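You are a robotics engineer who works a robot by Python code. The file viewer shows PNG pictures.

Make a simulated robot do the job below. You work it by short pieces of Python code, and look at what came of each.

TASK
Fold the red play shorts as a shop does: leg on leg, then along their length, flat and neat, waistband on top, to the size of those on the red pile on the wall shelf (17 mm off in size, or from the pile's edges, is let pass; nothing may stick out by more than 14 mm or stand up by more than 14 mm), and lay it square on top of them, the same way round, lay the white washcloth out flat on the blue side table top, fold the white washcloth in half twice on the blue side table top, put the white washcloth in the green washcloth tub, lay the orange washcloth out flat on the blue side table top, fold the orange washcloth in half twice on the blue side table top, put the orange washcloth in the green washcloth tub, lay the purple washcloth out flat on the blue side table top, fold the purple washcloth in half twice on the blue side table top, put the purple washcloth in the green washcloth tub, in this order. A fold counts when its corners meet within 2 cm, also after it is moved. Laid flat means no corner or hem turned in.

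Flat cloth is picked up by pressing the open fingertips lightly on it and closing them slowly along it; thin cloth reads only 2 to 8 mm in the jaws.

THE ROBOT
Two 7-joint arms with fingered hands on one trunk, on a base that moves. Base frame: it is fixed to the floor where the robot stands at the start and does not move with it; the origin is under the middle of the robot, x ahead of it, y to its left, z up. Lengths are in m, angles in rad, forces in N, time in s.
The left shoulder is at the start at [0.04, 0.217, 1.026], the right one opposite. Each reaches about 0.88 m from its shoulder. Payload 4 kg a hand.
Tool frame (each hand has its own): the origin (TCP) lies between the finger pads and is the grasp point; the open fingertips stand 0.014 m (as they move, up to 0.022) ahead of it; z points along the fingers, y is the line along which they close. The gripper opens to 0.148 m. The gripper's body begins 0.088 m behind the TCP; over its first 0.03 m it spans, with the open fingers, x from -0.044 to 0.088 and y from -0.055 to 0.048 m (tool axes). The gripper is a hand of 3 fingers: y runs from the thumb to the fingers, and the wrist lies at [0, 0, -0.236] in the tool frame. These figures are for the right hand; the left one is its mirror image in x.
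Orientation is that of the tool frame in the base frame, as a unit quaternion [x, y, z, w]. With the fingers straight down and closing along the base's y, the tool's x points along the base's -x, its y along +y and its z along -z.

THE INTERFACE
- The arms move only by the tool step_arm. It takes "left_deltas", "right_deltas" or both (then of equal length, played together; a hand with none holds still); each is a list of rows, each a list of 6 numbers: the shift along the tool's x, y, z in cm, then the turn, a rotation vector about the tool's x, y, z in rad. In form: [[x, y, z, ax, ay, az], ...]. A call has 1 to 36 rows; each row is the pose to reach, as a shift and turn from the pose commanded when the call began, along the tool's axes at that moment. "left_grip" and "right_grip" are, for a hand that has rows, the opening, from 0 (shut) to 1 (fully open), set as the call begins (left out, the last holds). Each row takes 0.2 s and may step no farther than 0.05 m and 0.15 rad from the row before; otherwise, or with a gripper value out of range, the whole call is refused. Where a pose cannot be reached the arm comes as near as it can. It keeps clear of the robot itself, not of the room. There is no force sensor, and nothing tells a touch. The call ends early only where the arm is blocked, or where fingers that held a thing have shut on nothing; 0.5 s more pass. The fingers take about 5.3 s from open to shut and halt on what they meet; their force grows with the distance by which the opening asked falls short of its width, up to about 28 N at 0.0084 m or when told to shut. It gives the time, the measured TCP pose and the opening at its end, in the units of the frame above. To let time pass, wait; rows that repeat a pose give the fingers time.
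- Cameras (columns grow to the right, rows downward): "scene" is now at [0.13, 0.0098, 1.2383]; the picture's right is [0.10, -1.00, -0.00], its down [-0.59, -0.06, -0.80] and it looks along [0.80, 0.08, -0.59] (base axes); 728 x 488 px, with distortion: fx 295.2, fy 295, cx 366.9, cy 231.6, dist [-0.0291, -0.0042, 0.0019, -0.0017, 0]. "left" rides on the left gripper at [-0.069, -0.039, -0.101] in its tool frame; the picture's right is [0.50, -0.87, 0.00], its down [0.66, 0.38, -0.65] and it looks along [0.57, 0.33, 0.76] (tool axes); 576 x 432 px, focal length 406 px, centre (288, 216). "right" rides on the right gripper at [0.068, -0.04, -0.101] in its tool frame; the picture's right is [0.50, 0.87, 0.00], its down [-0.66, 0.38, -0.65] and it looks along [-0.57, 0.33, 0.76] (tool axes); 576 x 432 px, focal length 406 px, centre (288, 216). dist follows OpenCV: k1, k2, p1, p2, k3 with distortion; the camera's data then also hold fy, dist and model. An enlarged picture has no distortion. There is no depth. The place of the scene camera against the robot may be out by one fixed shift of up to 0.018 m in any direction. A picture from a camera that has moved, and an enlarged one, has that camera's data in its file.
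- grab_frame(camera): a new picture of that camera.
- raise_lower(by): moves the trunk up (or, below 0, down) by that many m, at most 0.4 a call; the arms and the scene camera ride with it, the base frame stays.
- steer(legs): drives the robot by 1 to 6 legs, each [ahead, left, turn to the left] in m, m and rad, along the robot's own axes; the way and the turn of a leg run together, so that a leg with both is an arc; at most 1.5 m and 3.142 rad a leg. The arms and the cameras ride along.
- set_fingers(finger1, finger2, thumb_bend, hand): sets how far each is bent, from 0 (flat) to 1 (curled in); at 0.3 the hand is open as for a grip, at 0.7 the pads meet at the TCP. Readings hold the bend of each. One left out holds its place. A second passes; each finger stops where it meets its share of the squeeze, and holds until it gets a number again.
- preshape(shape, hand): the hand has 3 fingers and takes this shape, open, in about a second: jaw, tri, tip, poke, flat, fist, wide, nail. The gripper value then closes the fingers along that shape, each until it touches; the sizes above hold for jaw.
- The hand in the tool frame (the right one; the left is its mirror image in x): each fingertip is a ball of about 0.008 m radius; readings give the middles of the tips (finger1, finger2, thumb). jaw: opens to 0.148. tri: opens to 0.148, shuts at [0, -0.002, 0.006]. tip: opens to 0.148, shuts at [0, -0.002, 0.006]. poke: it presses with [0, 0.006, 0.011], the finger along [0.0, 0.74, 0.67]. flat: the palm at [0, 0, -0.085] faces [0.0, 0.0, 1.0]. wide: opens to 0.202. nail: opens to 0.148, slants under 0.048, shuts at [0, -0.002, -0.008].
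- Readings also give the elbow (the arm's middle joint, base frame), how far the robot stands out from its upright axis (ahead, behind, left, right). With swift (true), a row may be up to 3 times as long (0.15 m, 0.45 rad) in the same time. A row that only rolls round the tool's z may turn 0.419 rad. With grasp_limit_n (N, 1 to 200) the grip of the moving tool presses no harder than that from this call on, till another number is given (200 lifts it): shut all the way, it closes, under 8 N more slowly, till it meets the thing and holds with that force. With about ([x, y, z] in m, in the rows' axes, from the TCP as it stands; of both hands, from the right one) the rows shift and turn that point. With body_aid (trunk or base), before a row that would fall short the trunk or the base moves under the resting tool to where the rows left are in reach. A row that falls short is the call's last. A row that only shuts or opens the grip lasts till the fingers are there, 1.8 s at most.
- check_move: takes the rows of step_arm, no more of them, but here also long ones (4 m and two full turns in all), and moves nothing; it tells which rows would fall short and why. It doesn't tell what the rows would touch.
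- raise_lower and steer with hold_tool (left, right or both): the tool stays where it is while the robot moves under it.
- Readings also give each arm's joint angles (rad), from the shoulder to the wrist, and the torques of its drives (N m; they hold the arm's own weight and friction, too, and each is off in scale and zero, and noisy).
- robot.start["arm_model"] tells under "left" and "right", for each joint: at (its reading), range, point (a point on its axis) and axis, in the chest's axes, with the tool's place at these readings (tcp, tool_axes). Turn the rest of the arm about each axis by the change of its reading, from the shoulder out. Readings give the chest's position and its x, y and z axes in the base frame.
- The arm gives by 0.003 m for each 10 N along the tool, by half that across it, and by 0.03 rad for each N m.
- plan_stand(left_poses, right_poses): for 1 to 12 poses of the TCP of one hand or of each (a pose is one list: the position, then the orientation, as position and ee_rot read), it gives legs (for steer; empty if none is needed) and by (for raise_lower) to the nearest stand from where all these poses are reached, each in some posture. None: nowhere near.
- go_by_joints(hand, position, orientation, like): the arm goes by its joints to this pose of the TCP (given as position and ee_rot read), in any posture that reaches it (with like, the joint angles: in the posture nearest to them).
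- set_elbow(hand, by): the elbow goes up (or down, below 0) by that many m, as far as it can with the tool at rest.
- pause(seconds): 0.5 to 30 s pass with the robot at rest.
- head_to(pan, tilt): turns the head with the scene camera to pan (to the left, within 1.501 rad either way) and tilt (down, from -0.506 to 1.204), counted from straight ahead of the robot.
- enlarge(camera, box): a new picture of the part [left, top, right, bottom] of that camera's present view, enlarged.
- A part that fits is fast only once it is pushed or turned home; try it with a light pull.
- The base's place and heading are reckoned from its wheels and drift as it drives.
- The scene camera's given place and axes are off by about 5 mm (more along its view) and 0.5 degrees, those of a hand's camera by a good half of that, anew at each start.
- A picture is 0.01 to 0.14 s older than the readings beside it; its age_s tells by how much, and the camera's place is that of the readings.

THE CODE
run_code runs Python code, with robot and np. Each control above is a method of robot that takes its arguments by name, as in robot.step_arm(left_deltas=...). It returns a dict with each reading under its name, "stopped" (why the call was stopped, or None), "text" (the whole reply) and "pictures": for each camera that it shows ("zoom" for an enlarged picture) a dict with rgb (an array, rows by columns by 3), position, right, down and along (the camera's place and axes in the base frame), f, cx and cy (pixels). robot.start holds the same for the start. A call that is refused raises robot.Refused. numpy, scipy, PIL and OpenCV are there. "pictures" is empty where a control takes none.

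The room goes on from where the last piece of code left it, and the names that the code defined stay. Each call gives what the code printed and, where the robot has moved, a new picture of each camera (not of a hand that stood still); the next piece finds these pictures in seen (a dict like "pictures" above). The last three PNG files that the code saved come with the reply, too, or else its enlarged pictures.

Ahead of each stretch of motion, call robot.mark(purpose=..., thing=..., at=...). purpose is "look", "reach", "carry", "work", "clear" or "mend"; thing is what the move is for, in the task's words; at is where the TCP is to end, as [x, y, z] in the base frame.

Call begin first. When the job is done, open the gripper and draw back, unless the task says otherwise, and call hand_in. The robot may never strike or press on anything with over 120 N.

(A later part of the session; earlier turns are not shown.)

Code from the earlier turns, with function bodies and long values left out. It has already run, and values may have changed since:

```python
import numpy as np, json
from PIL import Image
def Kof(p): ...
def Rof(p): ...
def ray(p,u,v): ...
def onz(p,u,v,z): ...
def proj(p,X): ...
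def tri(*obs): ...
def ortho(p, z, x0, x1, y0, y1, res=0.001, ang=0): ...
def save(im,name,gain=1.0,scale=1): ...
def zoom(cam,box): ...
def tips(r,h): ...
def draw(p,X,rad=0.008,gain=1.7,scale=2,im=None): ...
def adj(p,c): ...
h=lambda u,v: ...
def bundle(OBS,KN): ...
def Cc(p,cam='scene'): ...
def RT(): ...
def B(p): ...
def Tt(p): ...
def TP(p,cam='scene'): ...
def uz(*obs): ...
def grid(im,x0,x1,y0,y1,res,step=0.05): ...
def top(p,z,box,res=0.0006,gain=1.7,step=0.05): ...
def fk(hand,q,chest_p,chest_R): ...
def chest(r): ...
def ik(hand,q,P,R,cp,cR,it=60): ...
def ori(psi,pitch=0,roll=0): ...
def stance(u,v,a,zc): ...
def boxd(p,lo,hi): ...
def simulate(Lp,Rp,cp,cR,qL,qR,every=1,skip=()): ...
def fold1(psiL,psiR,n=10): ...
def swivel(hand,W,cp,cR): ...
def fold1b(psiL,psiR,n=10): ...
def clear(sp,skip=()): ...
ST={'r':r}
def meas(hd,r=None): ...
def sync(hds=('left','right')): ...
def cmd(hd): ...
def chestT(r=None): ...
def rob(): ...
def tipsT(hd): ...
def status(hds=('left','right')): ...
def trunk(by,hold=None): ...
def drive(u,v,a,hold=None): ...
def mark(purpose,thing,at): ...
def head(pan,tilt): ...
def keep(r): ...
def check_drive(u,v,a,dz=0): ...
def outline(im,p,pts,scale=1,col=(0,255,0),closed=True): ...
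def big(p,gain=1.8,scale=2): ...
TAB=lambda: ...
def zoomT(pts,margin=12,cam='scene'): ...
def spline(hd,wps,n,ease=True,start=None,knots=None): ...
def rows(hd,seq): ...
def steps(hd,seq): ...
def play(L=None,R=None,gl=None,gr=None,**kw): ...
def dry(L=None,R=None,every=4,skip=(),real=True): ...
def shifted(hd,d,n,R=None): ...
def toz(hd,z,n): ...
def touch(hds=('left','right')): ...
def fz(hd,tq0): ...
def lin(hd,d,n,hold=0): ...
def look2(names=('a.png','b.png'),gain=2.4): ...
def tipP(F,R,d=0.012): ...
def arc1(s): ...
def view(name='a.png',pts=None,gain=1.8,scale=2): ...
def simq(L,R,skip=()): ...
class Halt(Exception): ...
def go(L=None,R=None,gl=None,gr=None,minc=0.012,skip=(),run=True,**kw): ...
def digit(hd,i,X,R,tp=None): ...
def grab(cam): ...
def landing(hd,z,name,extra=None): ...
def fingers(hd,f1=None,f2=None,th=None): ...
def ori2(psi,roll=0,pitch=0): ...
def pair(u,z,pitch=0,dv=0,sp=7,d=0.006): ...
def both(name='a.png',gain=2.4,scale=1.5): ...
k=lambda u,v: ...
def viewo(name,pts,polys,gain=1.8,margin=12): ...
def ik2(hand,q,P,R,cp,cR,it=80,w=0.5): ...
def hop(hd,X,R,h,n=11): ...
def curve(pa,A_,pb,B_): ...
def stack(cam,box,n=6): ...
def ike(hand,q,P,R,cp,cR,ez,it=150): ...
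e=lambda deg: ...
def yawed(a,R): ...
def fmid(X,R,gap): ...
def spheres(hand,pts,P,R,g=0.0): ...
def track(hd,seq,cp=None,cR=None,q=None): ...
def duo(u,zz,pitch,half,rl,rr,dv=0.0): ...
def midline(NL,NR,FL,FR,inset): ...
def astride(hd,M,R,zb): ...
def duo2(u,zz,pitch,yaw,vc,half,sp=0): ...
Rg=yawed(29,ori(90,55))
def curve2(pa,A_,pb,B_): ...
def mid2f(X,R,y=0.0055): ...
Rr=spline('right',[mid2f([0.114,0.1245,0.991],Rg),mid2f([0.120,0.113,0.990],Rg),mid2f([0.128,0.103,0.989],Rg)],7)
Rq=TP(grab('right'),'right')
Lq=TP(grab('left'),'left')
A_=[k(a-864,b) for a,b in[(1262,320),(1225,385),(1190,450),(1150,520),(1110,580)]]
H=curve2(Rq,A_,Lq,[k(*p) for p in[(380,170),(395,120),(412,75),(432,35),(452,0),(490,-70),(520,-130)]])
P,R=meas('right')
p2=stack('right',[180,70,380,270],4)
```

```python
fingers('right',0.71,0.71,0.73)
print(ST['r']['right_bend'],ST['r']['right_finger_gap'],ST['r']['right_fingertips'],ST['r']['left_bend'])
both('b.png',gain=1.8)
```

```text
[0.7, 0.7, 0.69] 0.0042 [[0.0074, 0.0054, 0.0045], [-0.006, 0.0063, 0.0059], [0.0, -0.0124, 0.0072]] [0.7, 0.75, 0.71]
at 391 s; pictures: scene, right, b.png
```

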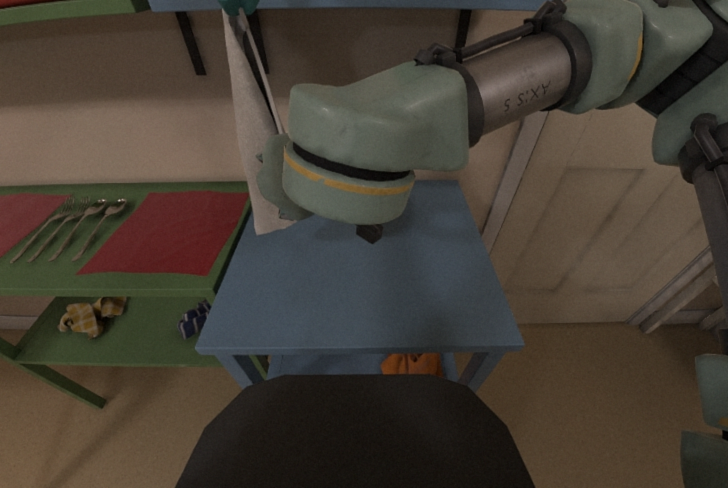

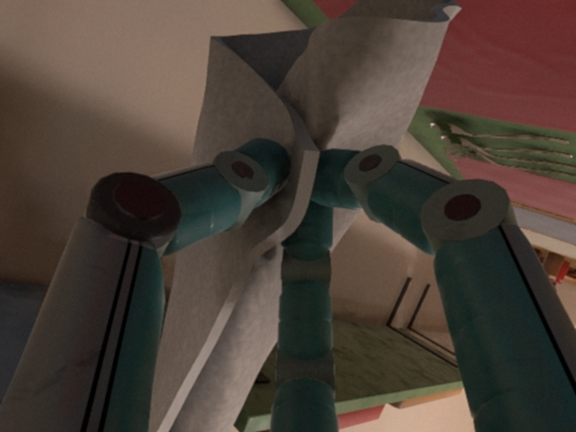

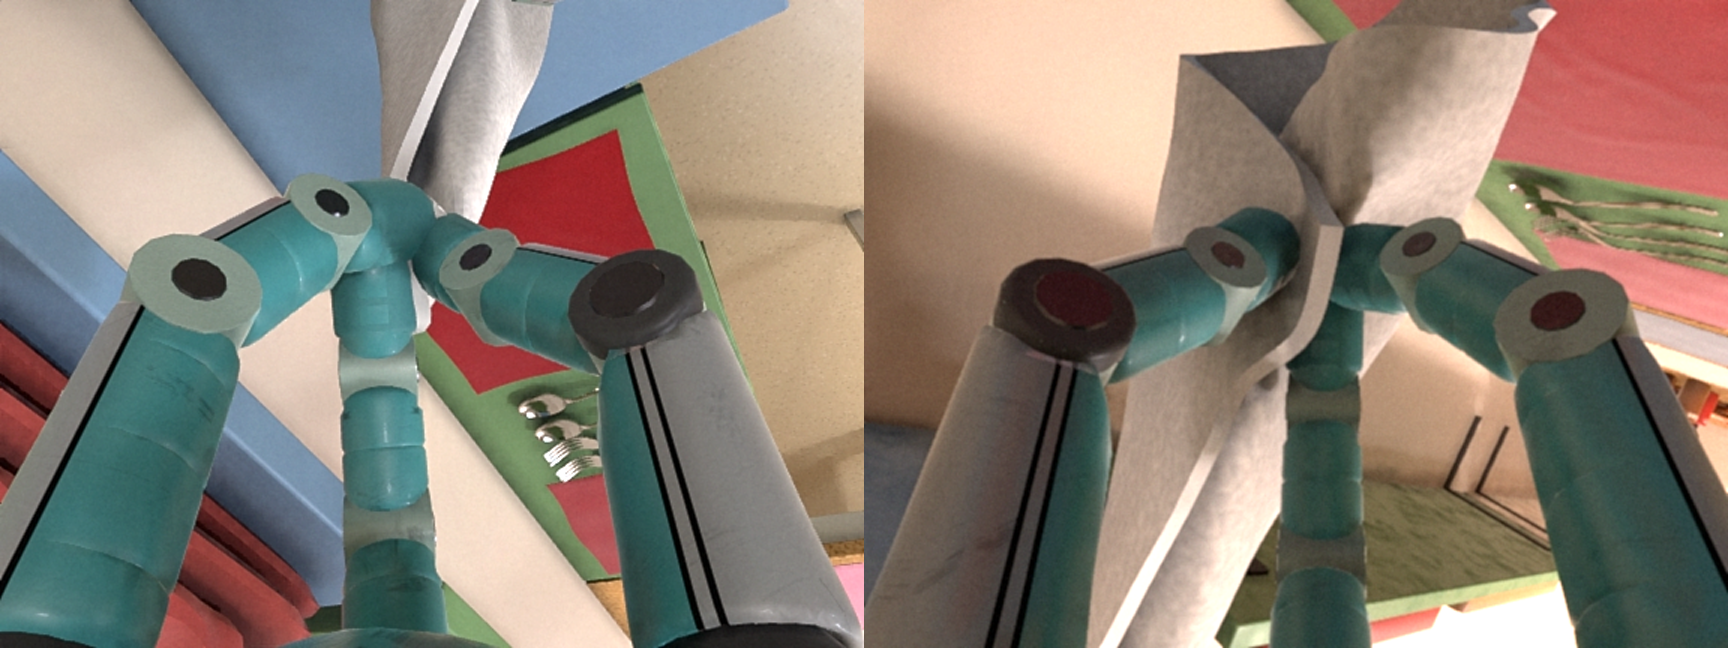

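```python
def tipnow(hd): P,R=cmd(hd); return P+0.006*R[:,2]
def dists(L,Rr): return np.round([np.linalg.norm(a[0]+0.006*a[1][:,2]-b[0]-0.006*b[1][:,2]) for a,b in zip(L,Rr)],3)
kn=[.33,.66,1]
Lf,Rf=duo(0.15,1.065,32,0.097,-6,14)
L=spline('left',[tipP([0.15,0.118,1.175],ori2(300,-5,12),0.006),tipP([0.15,0.108,1.13],ori2(240,-6,22),0.006),Lf],27,knots=kn)
Rr=spline('right',[tipP([0.135,0.03,1.025],yawed(50,ori(90,46)),0.006),tipP([0.145,-0.05,1.055],ori2(165,28,30),0.006),Rf],27,knots=kn)
print(dists(L,Rr)); dry(L,Rr,every=3)
```

```text
[0.196 0.193 0.19  0.186 0.183 0.18  0.178 0.176 0.175 0.174 0.173 0.172 0.171 0.171 0.172 0.173 0.174 0.176 0.178 0.18  0.182 0.185 0.187 0.19  0.192 0.194
 0.194]
left rows 27 max step (np.float64(0.0086), 0.131)
right rows 27 max step (np.float64(0.0115), 0.072)
0  | l e0.000 q4 1.07 q6 2.08 q7 2.97 elb [-0.11  0.27  1.32] (0.06, 'shelf', 17) | r e0.000 q4 2.23 q6 1.58 q7 2.77 elb [ 0.03 -0.27  1.18] (0.139, 'shelf', 4) | arms 0.117 (17, 15)
3  | l e0.000 q4 1.11 q6 2.04 q7 2.68 elb [-0.11  0.28  1.32] (0.061, 'shelf', 17) | r e0.000 q4 2.22 q6 1.44 q7 2.57 elb [ 0.03 -0.31  1.17] (0.141, 'shelf', 5) | arms 0.110 (17, 15)
6  | l e0.000 q4 1.17 q6 2.00 q7 2.38 elb [-0.11  0.29  1.32] (0.061, 'shelf', 17) | r e0.000 q4 2.17 q6 1.32 q7 2.30 elb [ 0.02 -0.35  1.16] (0.128, 'shelf', 15) | arms 0.110 (17, 15)
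9  | l e0.000 q4 1.24 q6 1.94 q7 2.08 elb [-0.11  0.3   1.32] (0.062, 'shelf', 17) | r e0.000 q4 2.10 q6 1.28 q7 1.98 elb [ 0.   -0.38  1.15] (0.111, 'shelf', 15) | arms 0.116 (17, 15)
12  | l e0.000 q4 1.37 q6 1.83 q7 1.85 elb [-0.11  0.32  1.31] (0.063, 'shelf', 17) | r e0.000 q4 2.06 q6 1.30 q7 1.64 elb [-0.02 -0.4   1.16] (0.1, 'shelf', 15) | arms 0.123 (17, 16)
15  | l e0.000 q4 1.52 q6 1.70 q7 1.63 elb [-0.11  0.34  1.3 ] (0.065, 'shelf', 17) | r e0.000 q4 2.02 q6 1.35 q7 1.31 elb [-0.03 -0.42  1.17] (0.093, 'shelf', 15) | arms 0.130 (17, 16)
18  | l e0.000 q4 1.65 q6 1.60 q7 1.40 elb [-0.11  0.35  1.3 ] (0.07, 'shelf', 17) | r e0.000 q4 2.00 q6 1.41 q7 1.09 elb [-0.04 -0.42  1.18] (0.082, 'shelf', 18) | arms 0.137 (16, 16)
21  | l e0.000 q4 1.78 q6 1.51 q7 1.19 elb [-0.11  0.36  1.29] (0.075, 'shelf', 16) | r e0.000 q4 1.98 q6 1.48 q7 0.97 elb [-0.05 -0.42  1.19] (0.075, 'shelf', 18) | arms 0.136 (15, 15)
24  | l e0.000 q4 1.91 q6 1.40 q7 0.98 elb [-0.1   0.37  1.29] (0.084, 'shelf', 16) | r e0.000 q4 1.98 q6 1.54 q7 0.86 elb [-0.06 -0.42  1.21] (0.073, 'shelf', 18) | arms 0.134 (15, 15)
26  | l e0.000 q4 1.95 q6 1.37 q7 0.91 elb [-0.1   0.37  1.28] (0.08, 'shelf', 18) | r e0.000 q4 1.98 q6 1.56 q7 0.84 elb [-0.06 -0.42  1.21] (0.073, 'shelf', 18) | arms 0.134 (15, 15)
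left hand would fall short: row 26 (row 26: joint 3, 7 at its end (1 is at the shoulder); short by 0.005 m and 3.438 rad; another posture of the arm reaches the last pose; with body_aid the robot looks for a place from which the rows are in reach)
left fingertips at the last pose, as now bent (base frame): [[0.556, 0.134, 1.066], [0.545, 0.133, 1.066], [0.556, 0.123, 1.07]]
right fingertips at the last pose, as now bent (base frame): [[0.504, -0.072, 1.062], [0.504, -0.059, 1.063], [0.52, -0.069, 1.071]]
at 391 s; pictures: scene
```

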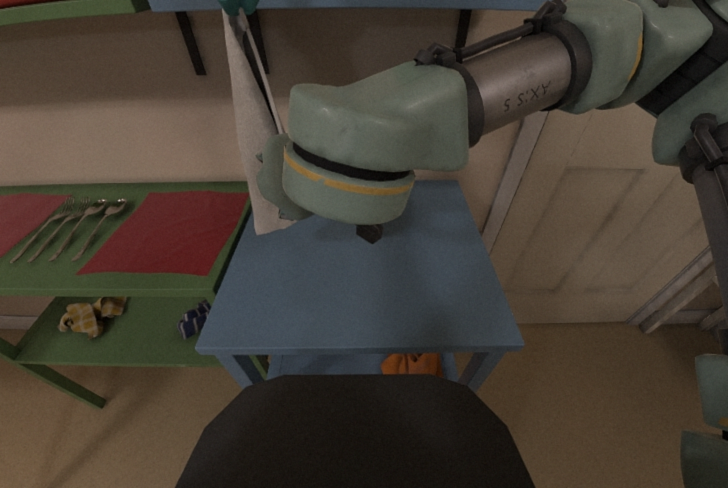

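```python
mark('work','white washcloth',Rf[0])
go(L[:16],Rr[:16]); print(ST['r']['right_bend'],ST['r']['right_finger_gap'],ST['r']['left_bend'])
go(L[16:],Rr[16:]); status()
z=view('a.png',[np.array([0.12,a,zz]) for a in(-0.2,0.2) for zz in(0.8,1.12)],gain=1.3); both('b.png',gain=1.8)
```

```text
plan: rows 16 room (0.06, 'shelf', 17, 'left', 0) arms (0.109, 17, 15, 4) ik 0.0002
[0.7, 0.68, 0.69] 0.0042 [0.75, 0.81, 0.96]
plan: rows 11 room (0.066, 'shelf', 17, 'left', 0) arms (0.133, 17, 16, 0) ik 0.0002
left tcp [0.146  0.0979 1.0704] err mm [-0.9  0.3  0.3] rot 0.004 gap 0.0 bend [0.76, 0.8, 0.9] 
   q [2.557, 0.531, -1.922, 1.965, -1.67, 1.452, 0.909] elb [-0.093  0.38   1.273] (0.081, 'shelf', 18)
right tcp [ 0.1459 -0.0985  1.0703] err mm [-1.  -0.1  0.4] rot 0.005 gap 0.004 bend [0.7, 0.68, 0.69] 
   q [2.33, 0.668, -1.634, 2.0, -1.815, 1.576, 0.85] elb [-0.063 -0.417  1.213] (0.074, 'shelf', 18)
arms 0.134 t 399.4 chest z 1.0031 robot [-0.3233 -0.0019 -0.004 ] stopped None
at 403 s; pictures: scene, right, left, a.png, b.png
```

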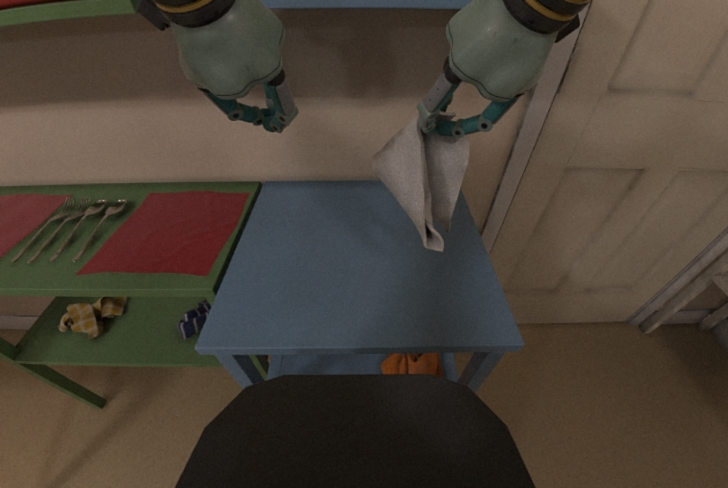

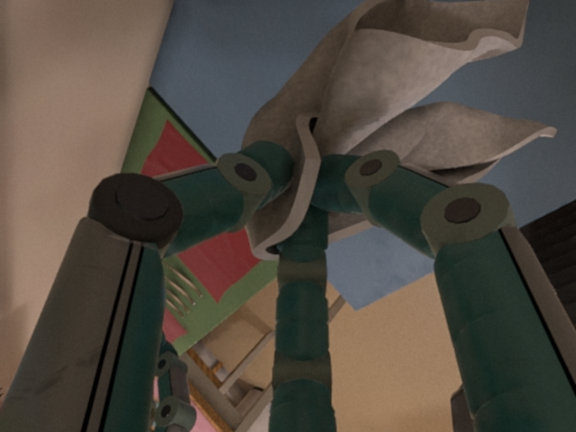

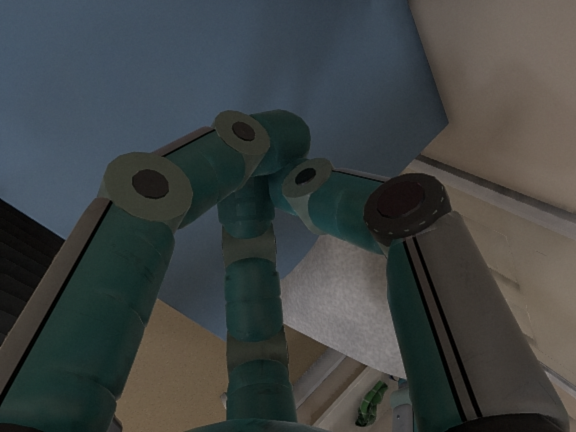

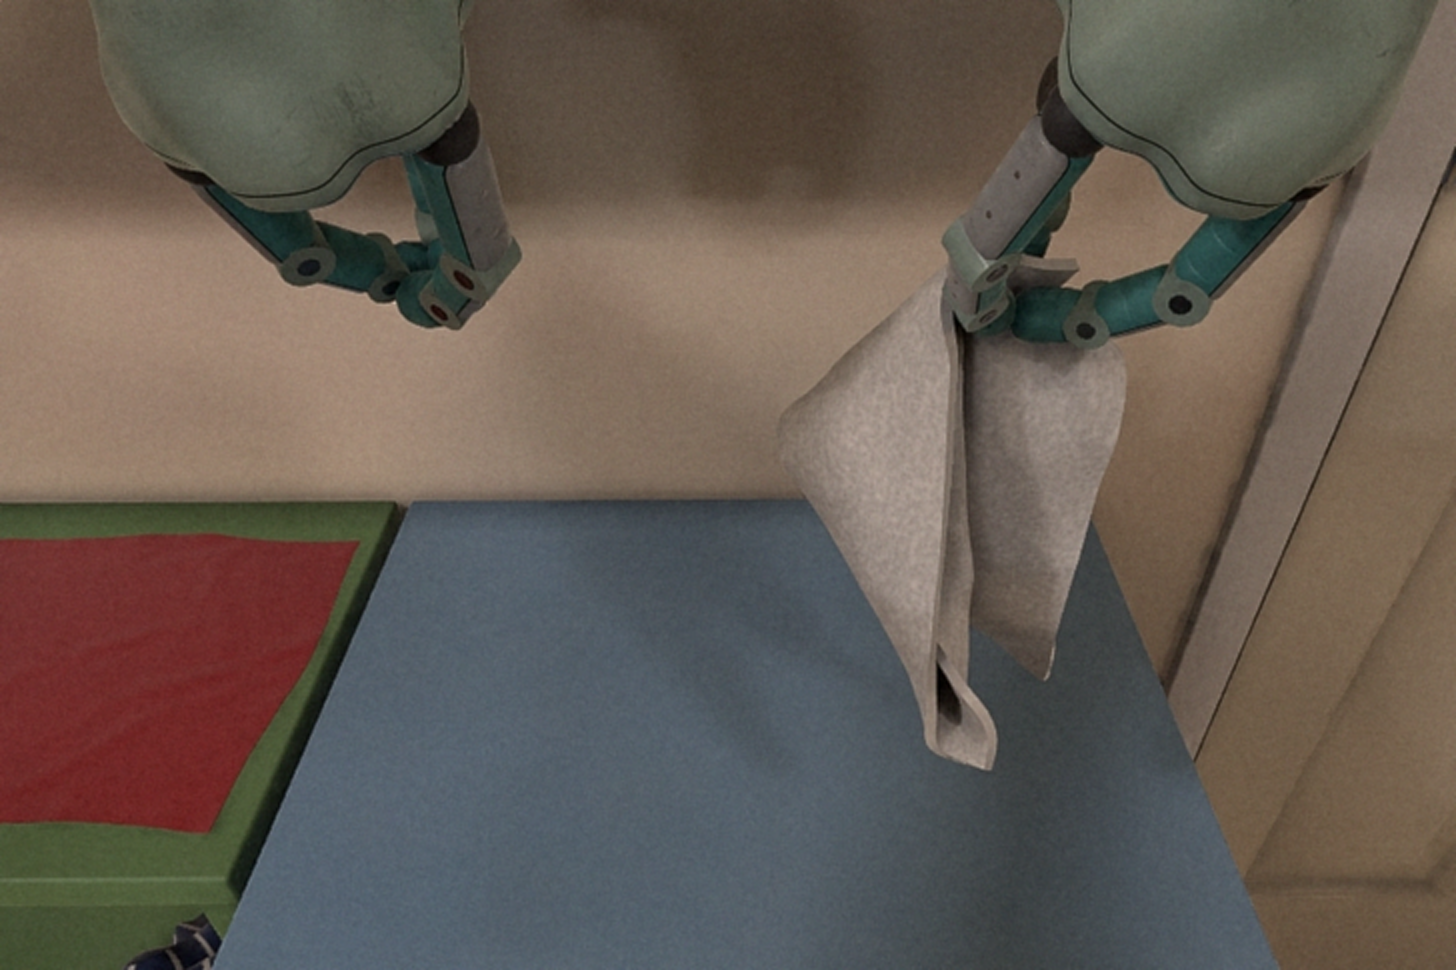

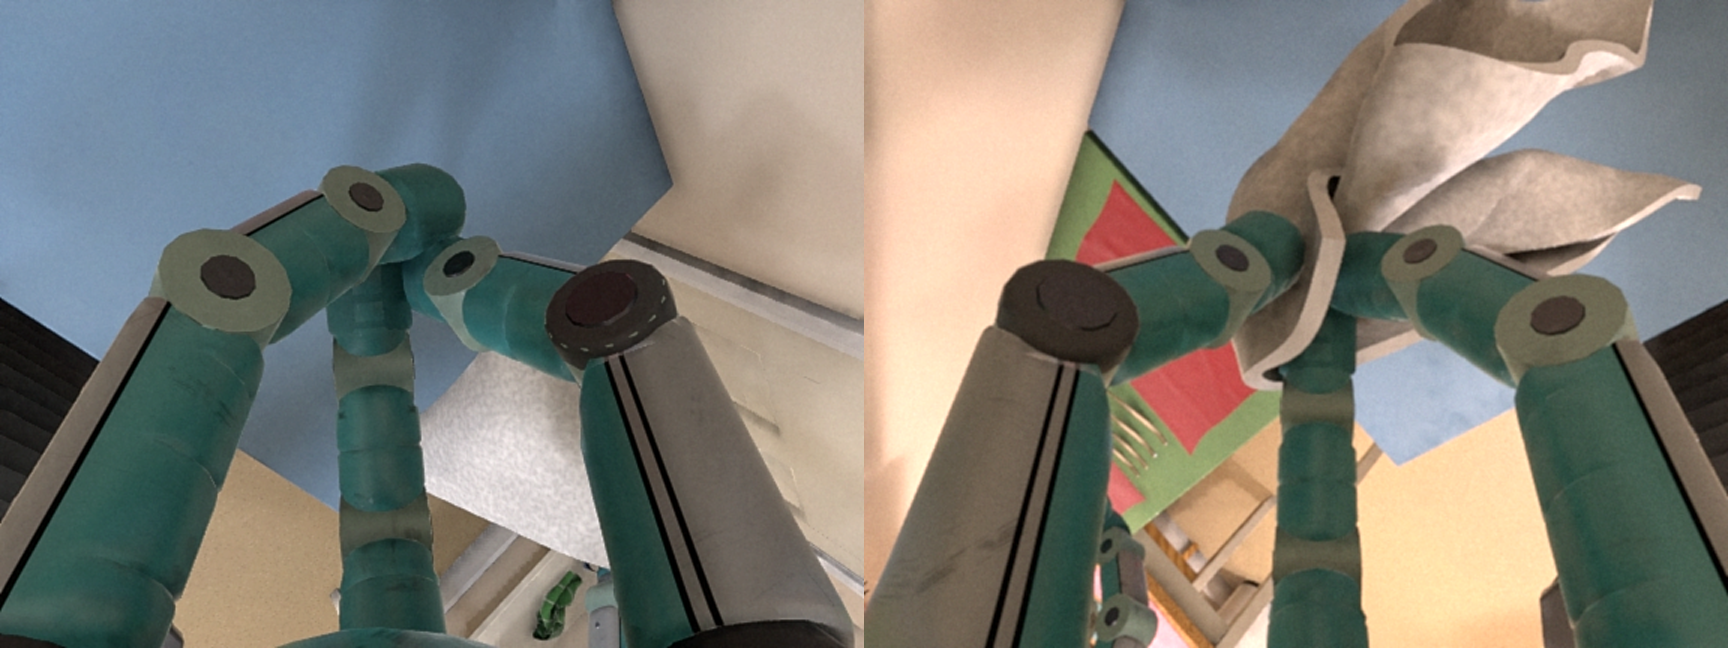

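```python
s=TP(grab('scene')); c=np.array(proj(s,cmd('right')[0])).ravel()
p=stack('scene',[int(c[0]-45),int(c[1]-25),int(c[0]+45),int(c[1]+45)],8); Image.fromarray(big(p,2.2,1.5)).save('a.png')
p2=stack('right',[220,80,420,280],4); Image.fromarray(big(p2,2.0,2)).save('b.png')
p3=stack('scene',[360,100,490,265],8); Image.fromarray(big(p3,1.8,2)).save('c.png')
print(ST['r']['right_fingertips'])
Rq=TP(grab('right'),'right')
print('corner a',tri((z,*h(1048,678)),(Rq,*k(1698-864,190))),tri((z,*h(990,768)),(Rq,*k(1698-864,190))),tri((z,*h(1048,678)),(Rq,*k(1645-864,62))))
```

```text
[[0.0047, 0.0081, 0.0047], [-0.009, 0.007, 0.0075], [-0.0005, -0.0113, 0.0067]]
corner a (array([ 0.0902, -0.1244,  0.9314]), [0.0024, 0.0024]) (array([ 0.0819, -0.1093,  0.8849]), [0.0052, 0.0052]) (array([ 0.1306, -0.1351,  0.8957]), [0.0024, 0.0024])
at 406 s; pictures: a.png, b.png, c.png
```

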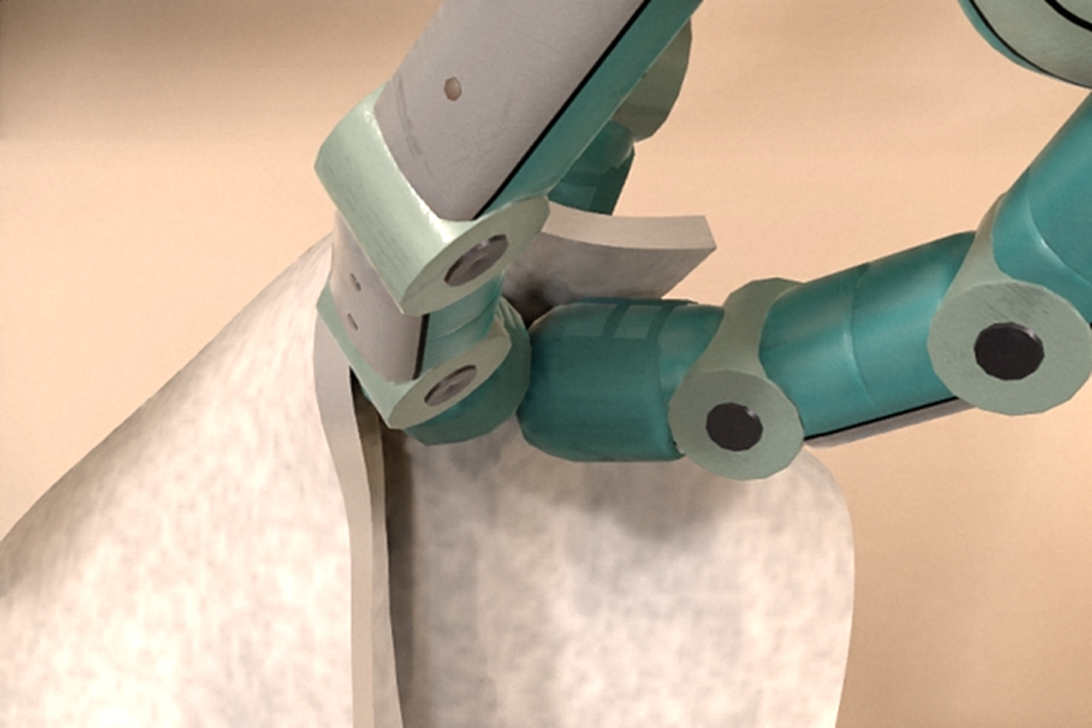

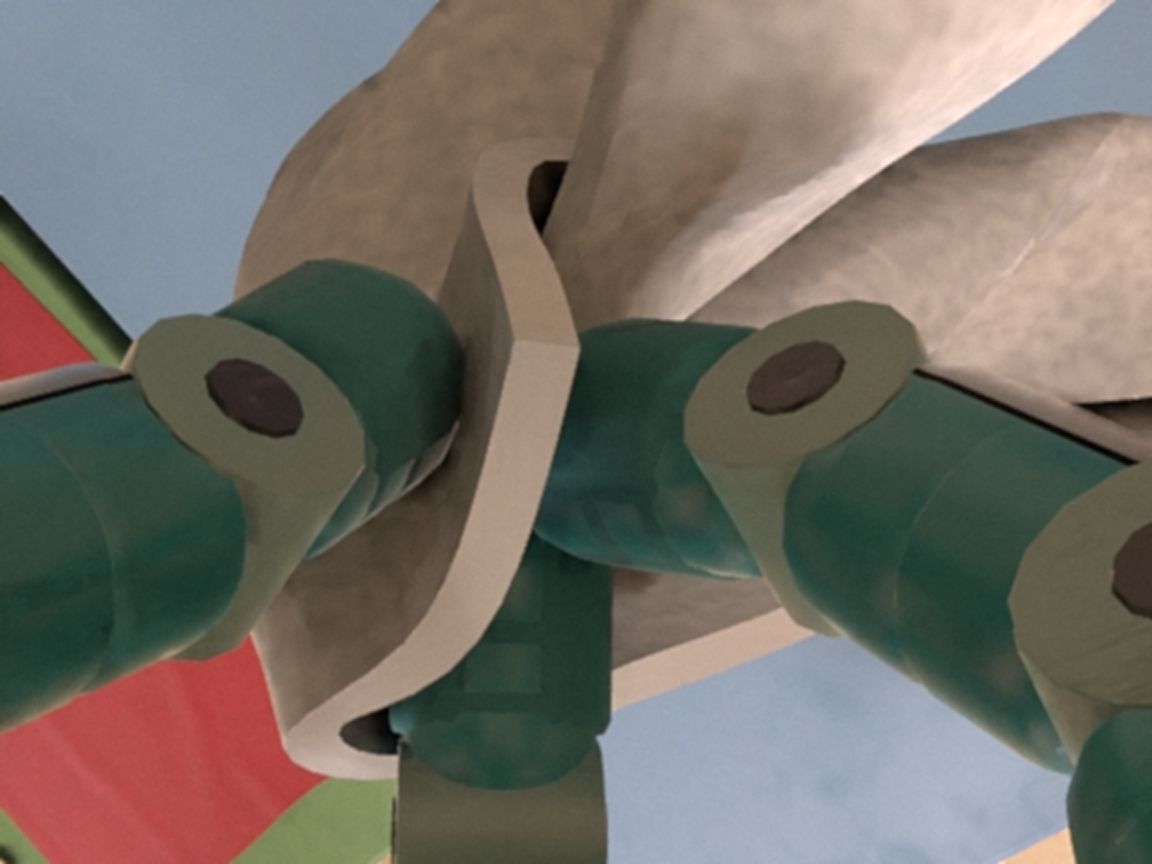

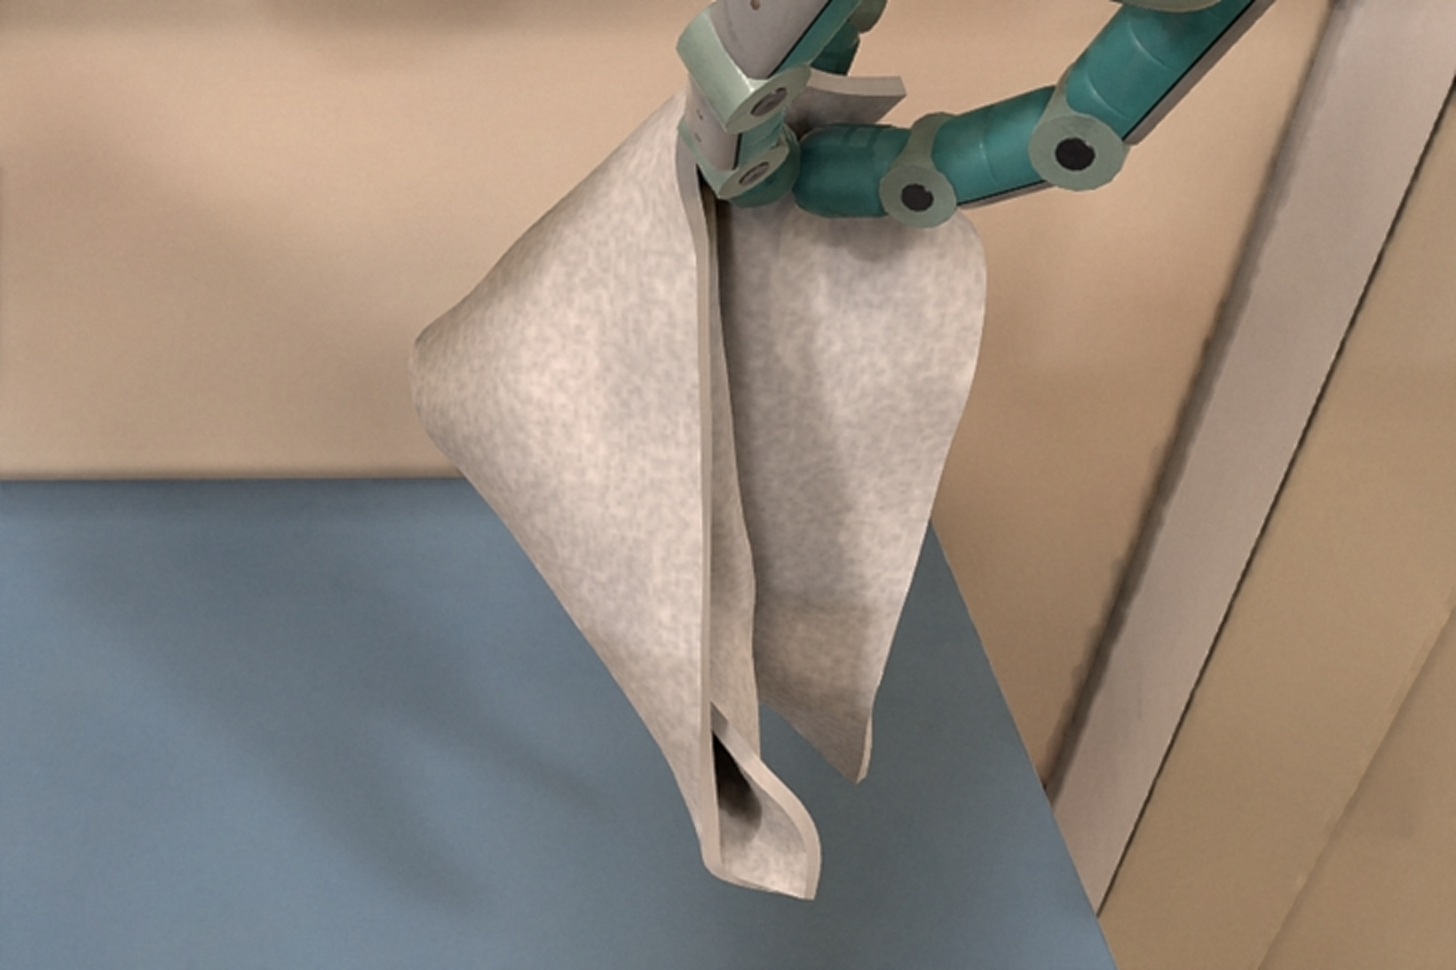

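```python
s=TP(grab('scene')); Rq=TP(grab('right'),'right'); z=view('a.png',[np.array([0.12,a,zz]) for a in(-0.2,0.2) for zz in(0.8,1.12)],gain=1.3)
PR,RR=cmd('right')
dR=np.array([0.0,0.04,0.10])
A0=np.array([0.085,-0.108,0.885])+dR
Rl=yawed(-72,ori(270,68))
pre=(A0+np.array([0,0.0,0.015])-0.075*Rl[:,2],Rl)
L=spline('left',[pre],14)
Rr=spline('right',[(PR+dR,RR)],10); Rr+=[Rr[-1]]*4
dry(L,Rr,every=3)
```

```text
left rows 14 max step (np.float64(0.0114), 0.097)
right rows 14 max step (np.float64(0.0135), 0.0)
0  | l e0.000 q4 1.96 q6 1.43 q7 0.92 elb [-0.09  0.38  1.27] (0.081, 'shelf', 18) | r e0.000 q4 1.97 q6 1.57 q7 0.83 elb [-0.06 -0.41  1.21] (0.073, 'shelf', 18) | arms 0.133 (15, 15)
3  | l e0.000 q4 2.03 q6 1.29 q7 1.09 elb [-0.08  0.42  1.24] (0.095, 'shelf', 18) | r e0.000 q4 1.87 q6 1.62 q7 0.77 elb [-0.06 -0.4   1.23] (0.074, 'shelf', 18) | arms 0.122 (16, 16)
6  | l e0.000 q4 2.14 q6 1.08 q7 1.31 elb [-0.07  0.45  1.19] (0.124, 'shelf', 15) | r e0.000 q4 1.74 q6 1.68 q7 0.69 elb [-0.07 -0.37  1.25] (0.068, 'shelf', 17) | arms 0.113 (16, 17)
9  | l e0.000 q4 2.26 q6 0.81 q7 1.60 elb [-0.06  0.47  1.15] (0.146, 'shelf', 15) | r e0.000 q4 1.65 q6 1.72 q7 0.64 elb [-0.07 -0.36  1.26] (0.068, 'shelf', 17) | arms 0.122 (16, 17)
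12  | l e0.000 q4 2.38 q6 0.56 q7 2.00 elb [-0.05  0.48  1.11] (0.171, 'shelf', 15) | r e0.000 q4 1.65 q6 1.72 q7 0.64 elb [-0.07 -0.36  1.26] (0.068, 'shelf', 17) | arms 0.133 (16, 17)
13  | l e0.000 q4 2.40 q6 0.54 q7 2.04 elb [-0.05  0.48  1.1 ] (0.173, 'shelf', 15) | r e0.000 q4 1.65 q6 1.72 q7 0.64 elb [-0.07 -0.36  1.26] (0.068, 'shelf', 17) | arms 0.134 (16, 17)
every row is in reach
left fingertips at the last pose, as now bent (base frame): [[0.456, 0.046, 1.017], [0.44, 0.05, 1.02], [0.447, 0.043, 1.027]]
right fingertips at the last pose, as now bent (base frame): [[0.511, -0.031, 1.161], [0.514, -0.017, 1.163], [0.528, -0.029, 1.171]]
at 406 s; pictures: scene, a.png
```

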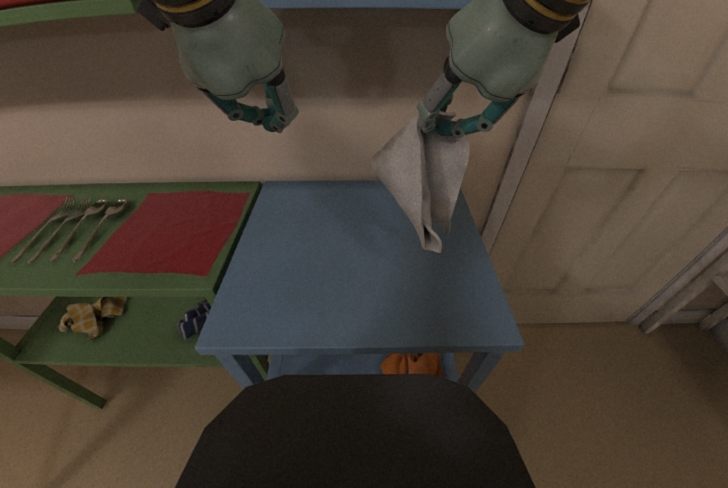

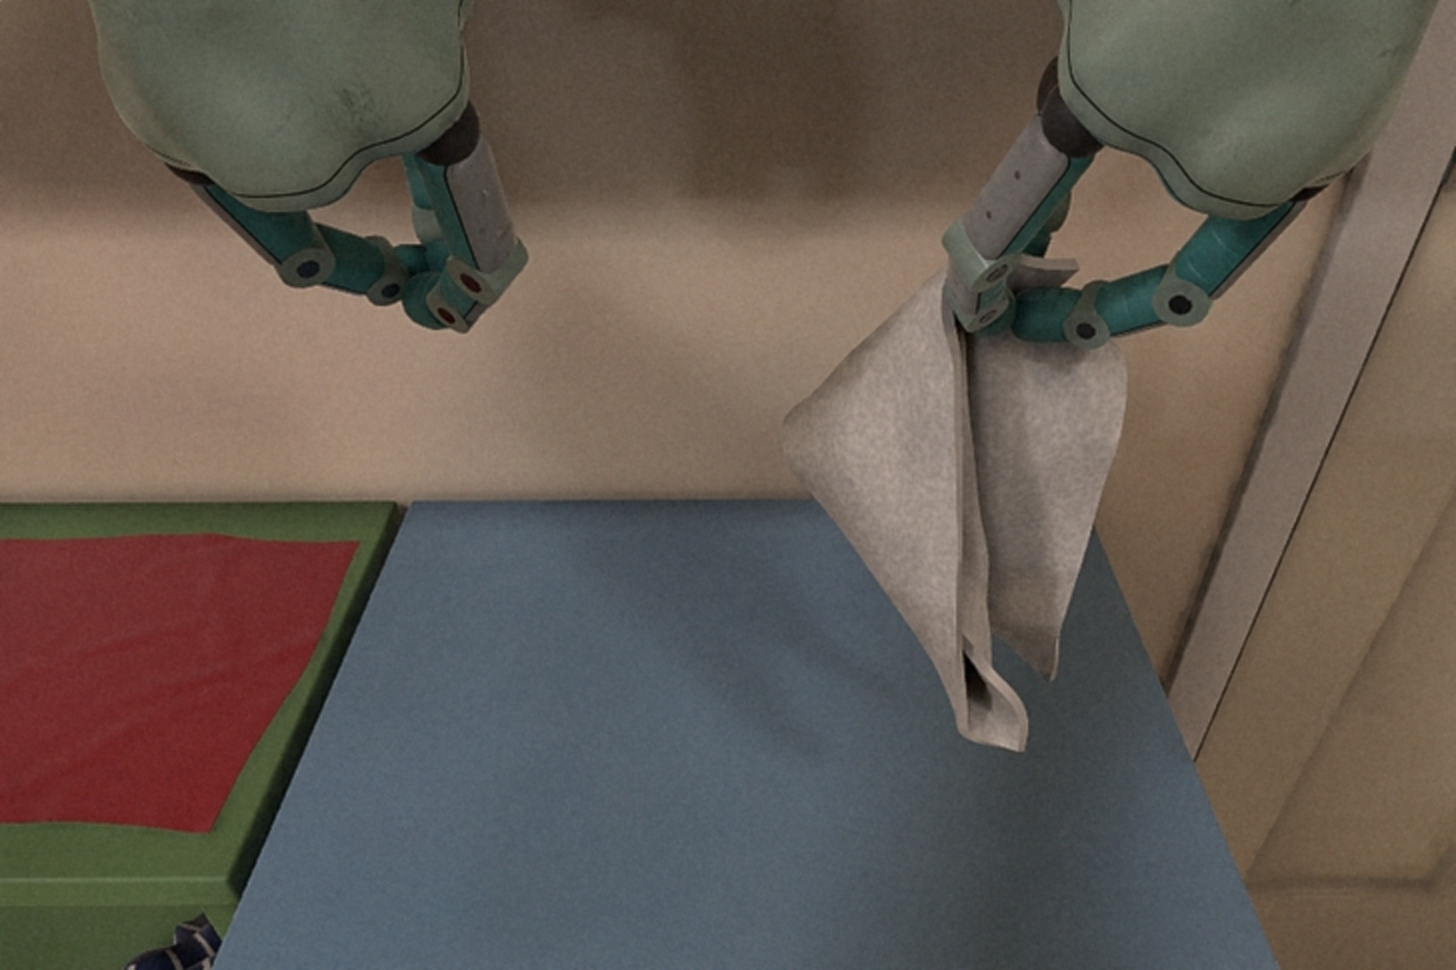

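```python
mark('mend','white washcloth',pre[0])
go(L+[L[-1]]*2,Rr+[Rr[-1]]*2,gl=0.045); status(); print(ST['r']['left_fingertips'])
z=view('a.png',[np.array([0.10,a,zz]) for a in(-0.2,0.08) for zz in(0.92,1.19)],gain=1.3); both('b.png',gain=1.8)
```

```text
plan: rows 16 room (0.068, 'shelf', 17, 'right', 6) arms (0.113, 16, 17, 6) ik 0.0001
left tcp [ 0.0635 -0.0021  1.0287] err mm [-0.  -0.2  0.6] rot 0.007 gap 0.0436 bend [0.58, 0.58, 0.58] 
   q [1.972, 0.88, -1.573, 2.407, -1.89, 0.565, 2.053] elb [-0.047  0.482  1.104] (0.172, 'shelf', 15)
right tcp [ 0.1454 -0.0587  1.1703] err mm [-1.5 -0.2  0.4] rot 0.005 gap 0.004 bend [0.7, 0.68, 0.69] 
   q [2.464, 0.492, -1.6, 1.665, -1.709, 1.733, 0.651] elb [-0.075 -0.359  1.266] (0.069, 'shelf', 17)
arms 0.133 t 410.1 chest z 1.0032 robot [-0.3233 -0.0019 -0.004 ] stopped None
[[-0.0266, 0.015, 0.006], [0.0259, 0.0156, 0.0061], [-0.0004, -0.03, 0.006]]
at 411 s; pictures: scene, right, left, a.png, b.png
```

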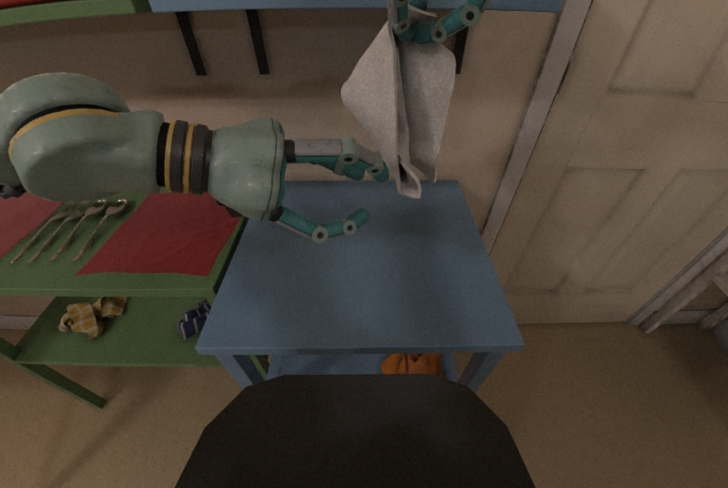

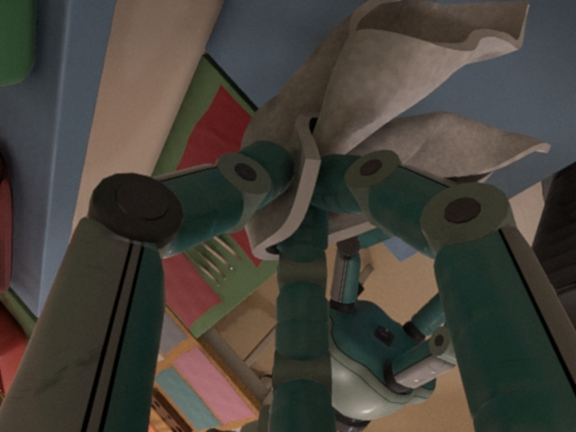

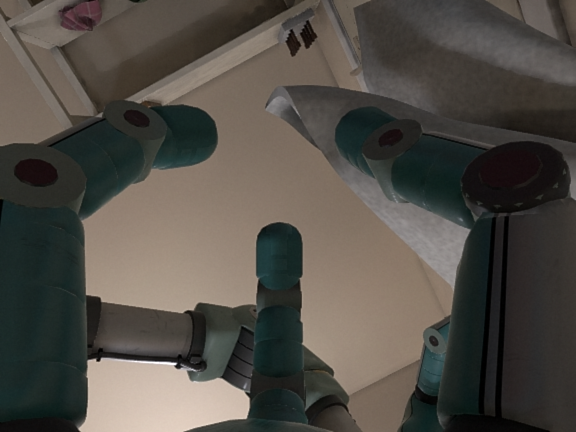

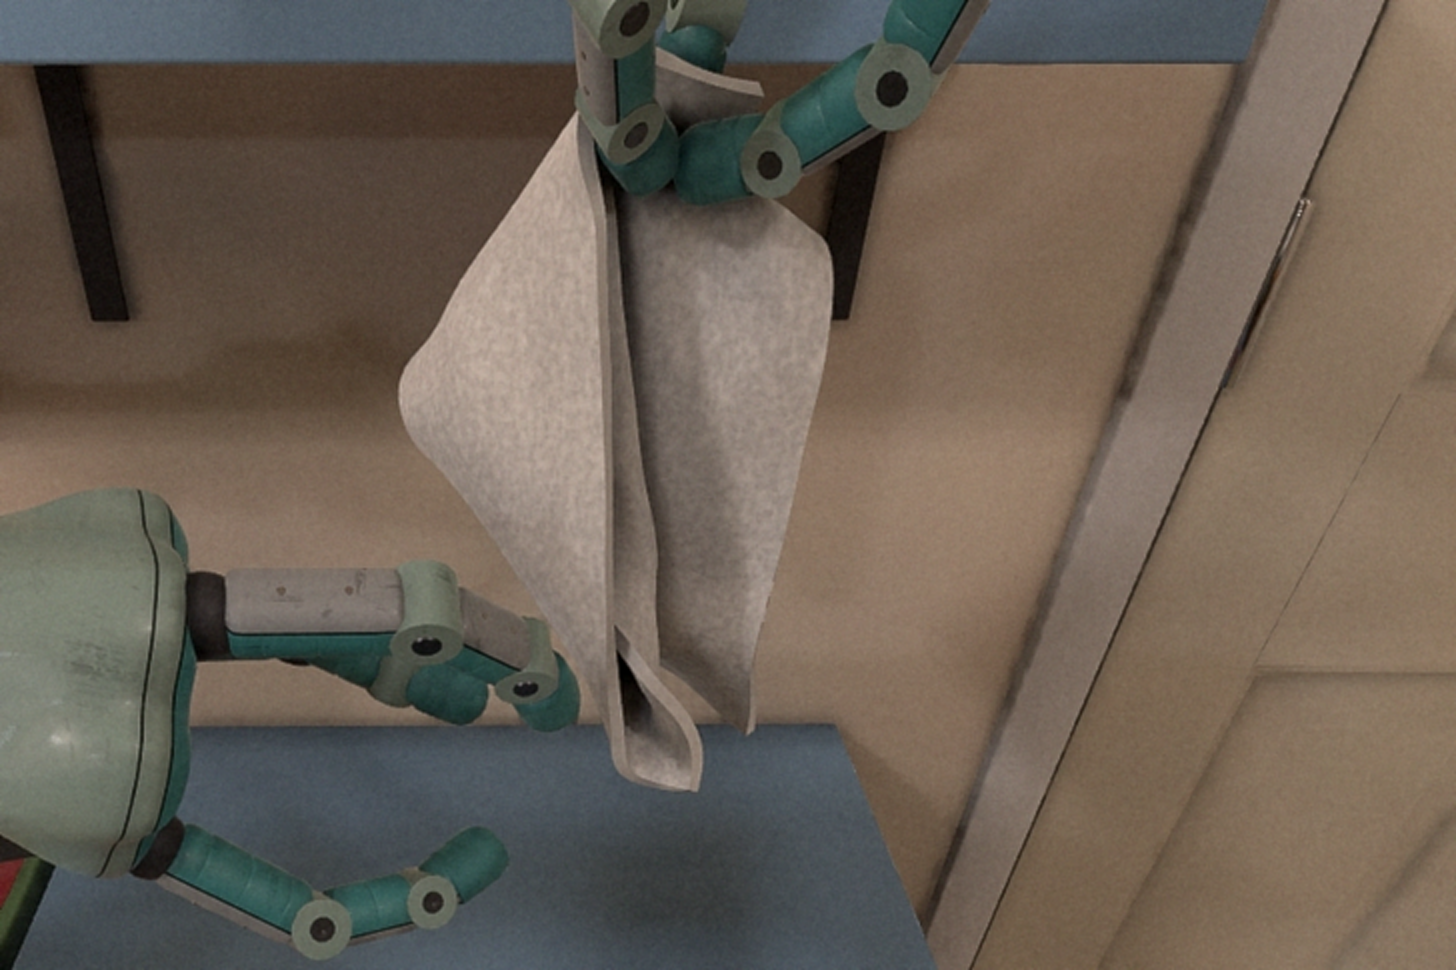

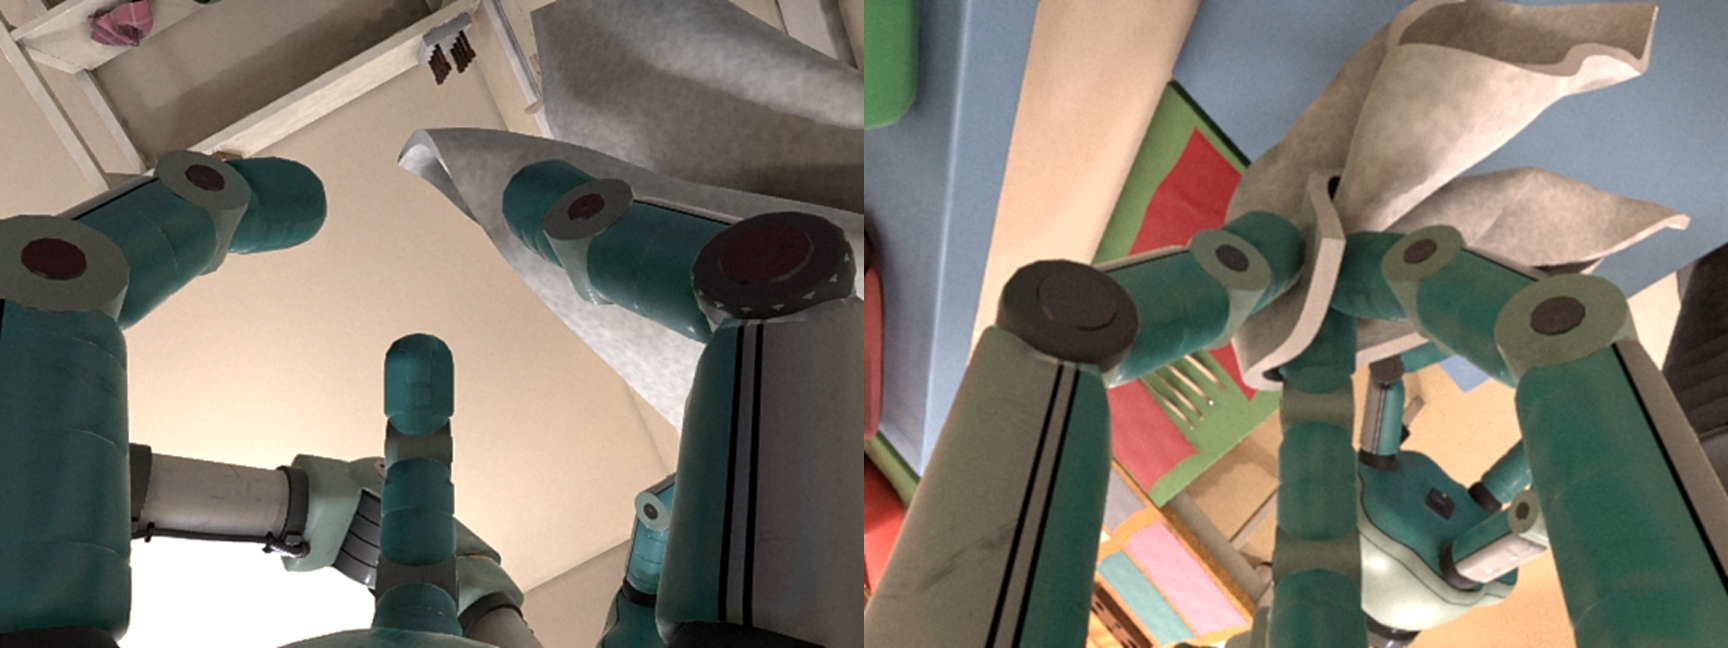

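```python
s=TP(grab('scene')); c=np.array(proj(s,A0)).ravel()
ps=stack('scene',[int(c[0]-45),int(c[1]-55),int(c[0]+35),int(c[1]+15)],8); Image.fromarray(big(ps,2.0,1.5)).save('a.png')
pl=stack('left',[240,50,400,190],4); Image.fromarray(big(pl,2.4,1.5)).save('b.png')
pr=stack('right',[436,90,576,210],4); Image.fromarray(big(pr,2.0,1.5)).save('c.png')
Rq=TP(grab('right'),'right'); Lq=TP(grab('left'),'left')
print(tri((z,*h(698,790)),(Lq,*k(415,130))), tri((z,*h(698,790)),(Rq,*k(1687-864,220))), tri((z,*h(622,778)),(Lq,*k(399,160))))
```

```text
(array([ 0.0856, -0.0755,  0.9966]), [0.001, 0.001]) (array([ 0.0756, -0.0717,  1.0037]), [0.0015, 0.0015]) (array([ 0.0768, -0.049 ,  1.005 ]), [0.0016, 0.0016])
at 411 s; pictures: a.png, b.png, c.png
```

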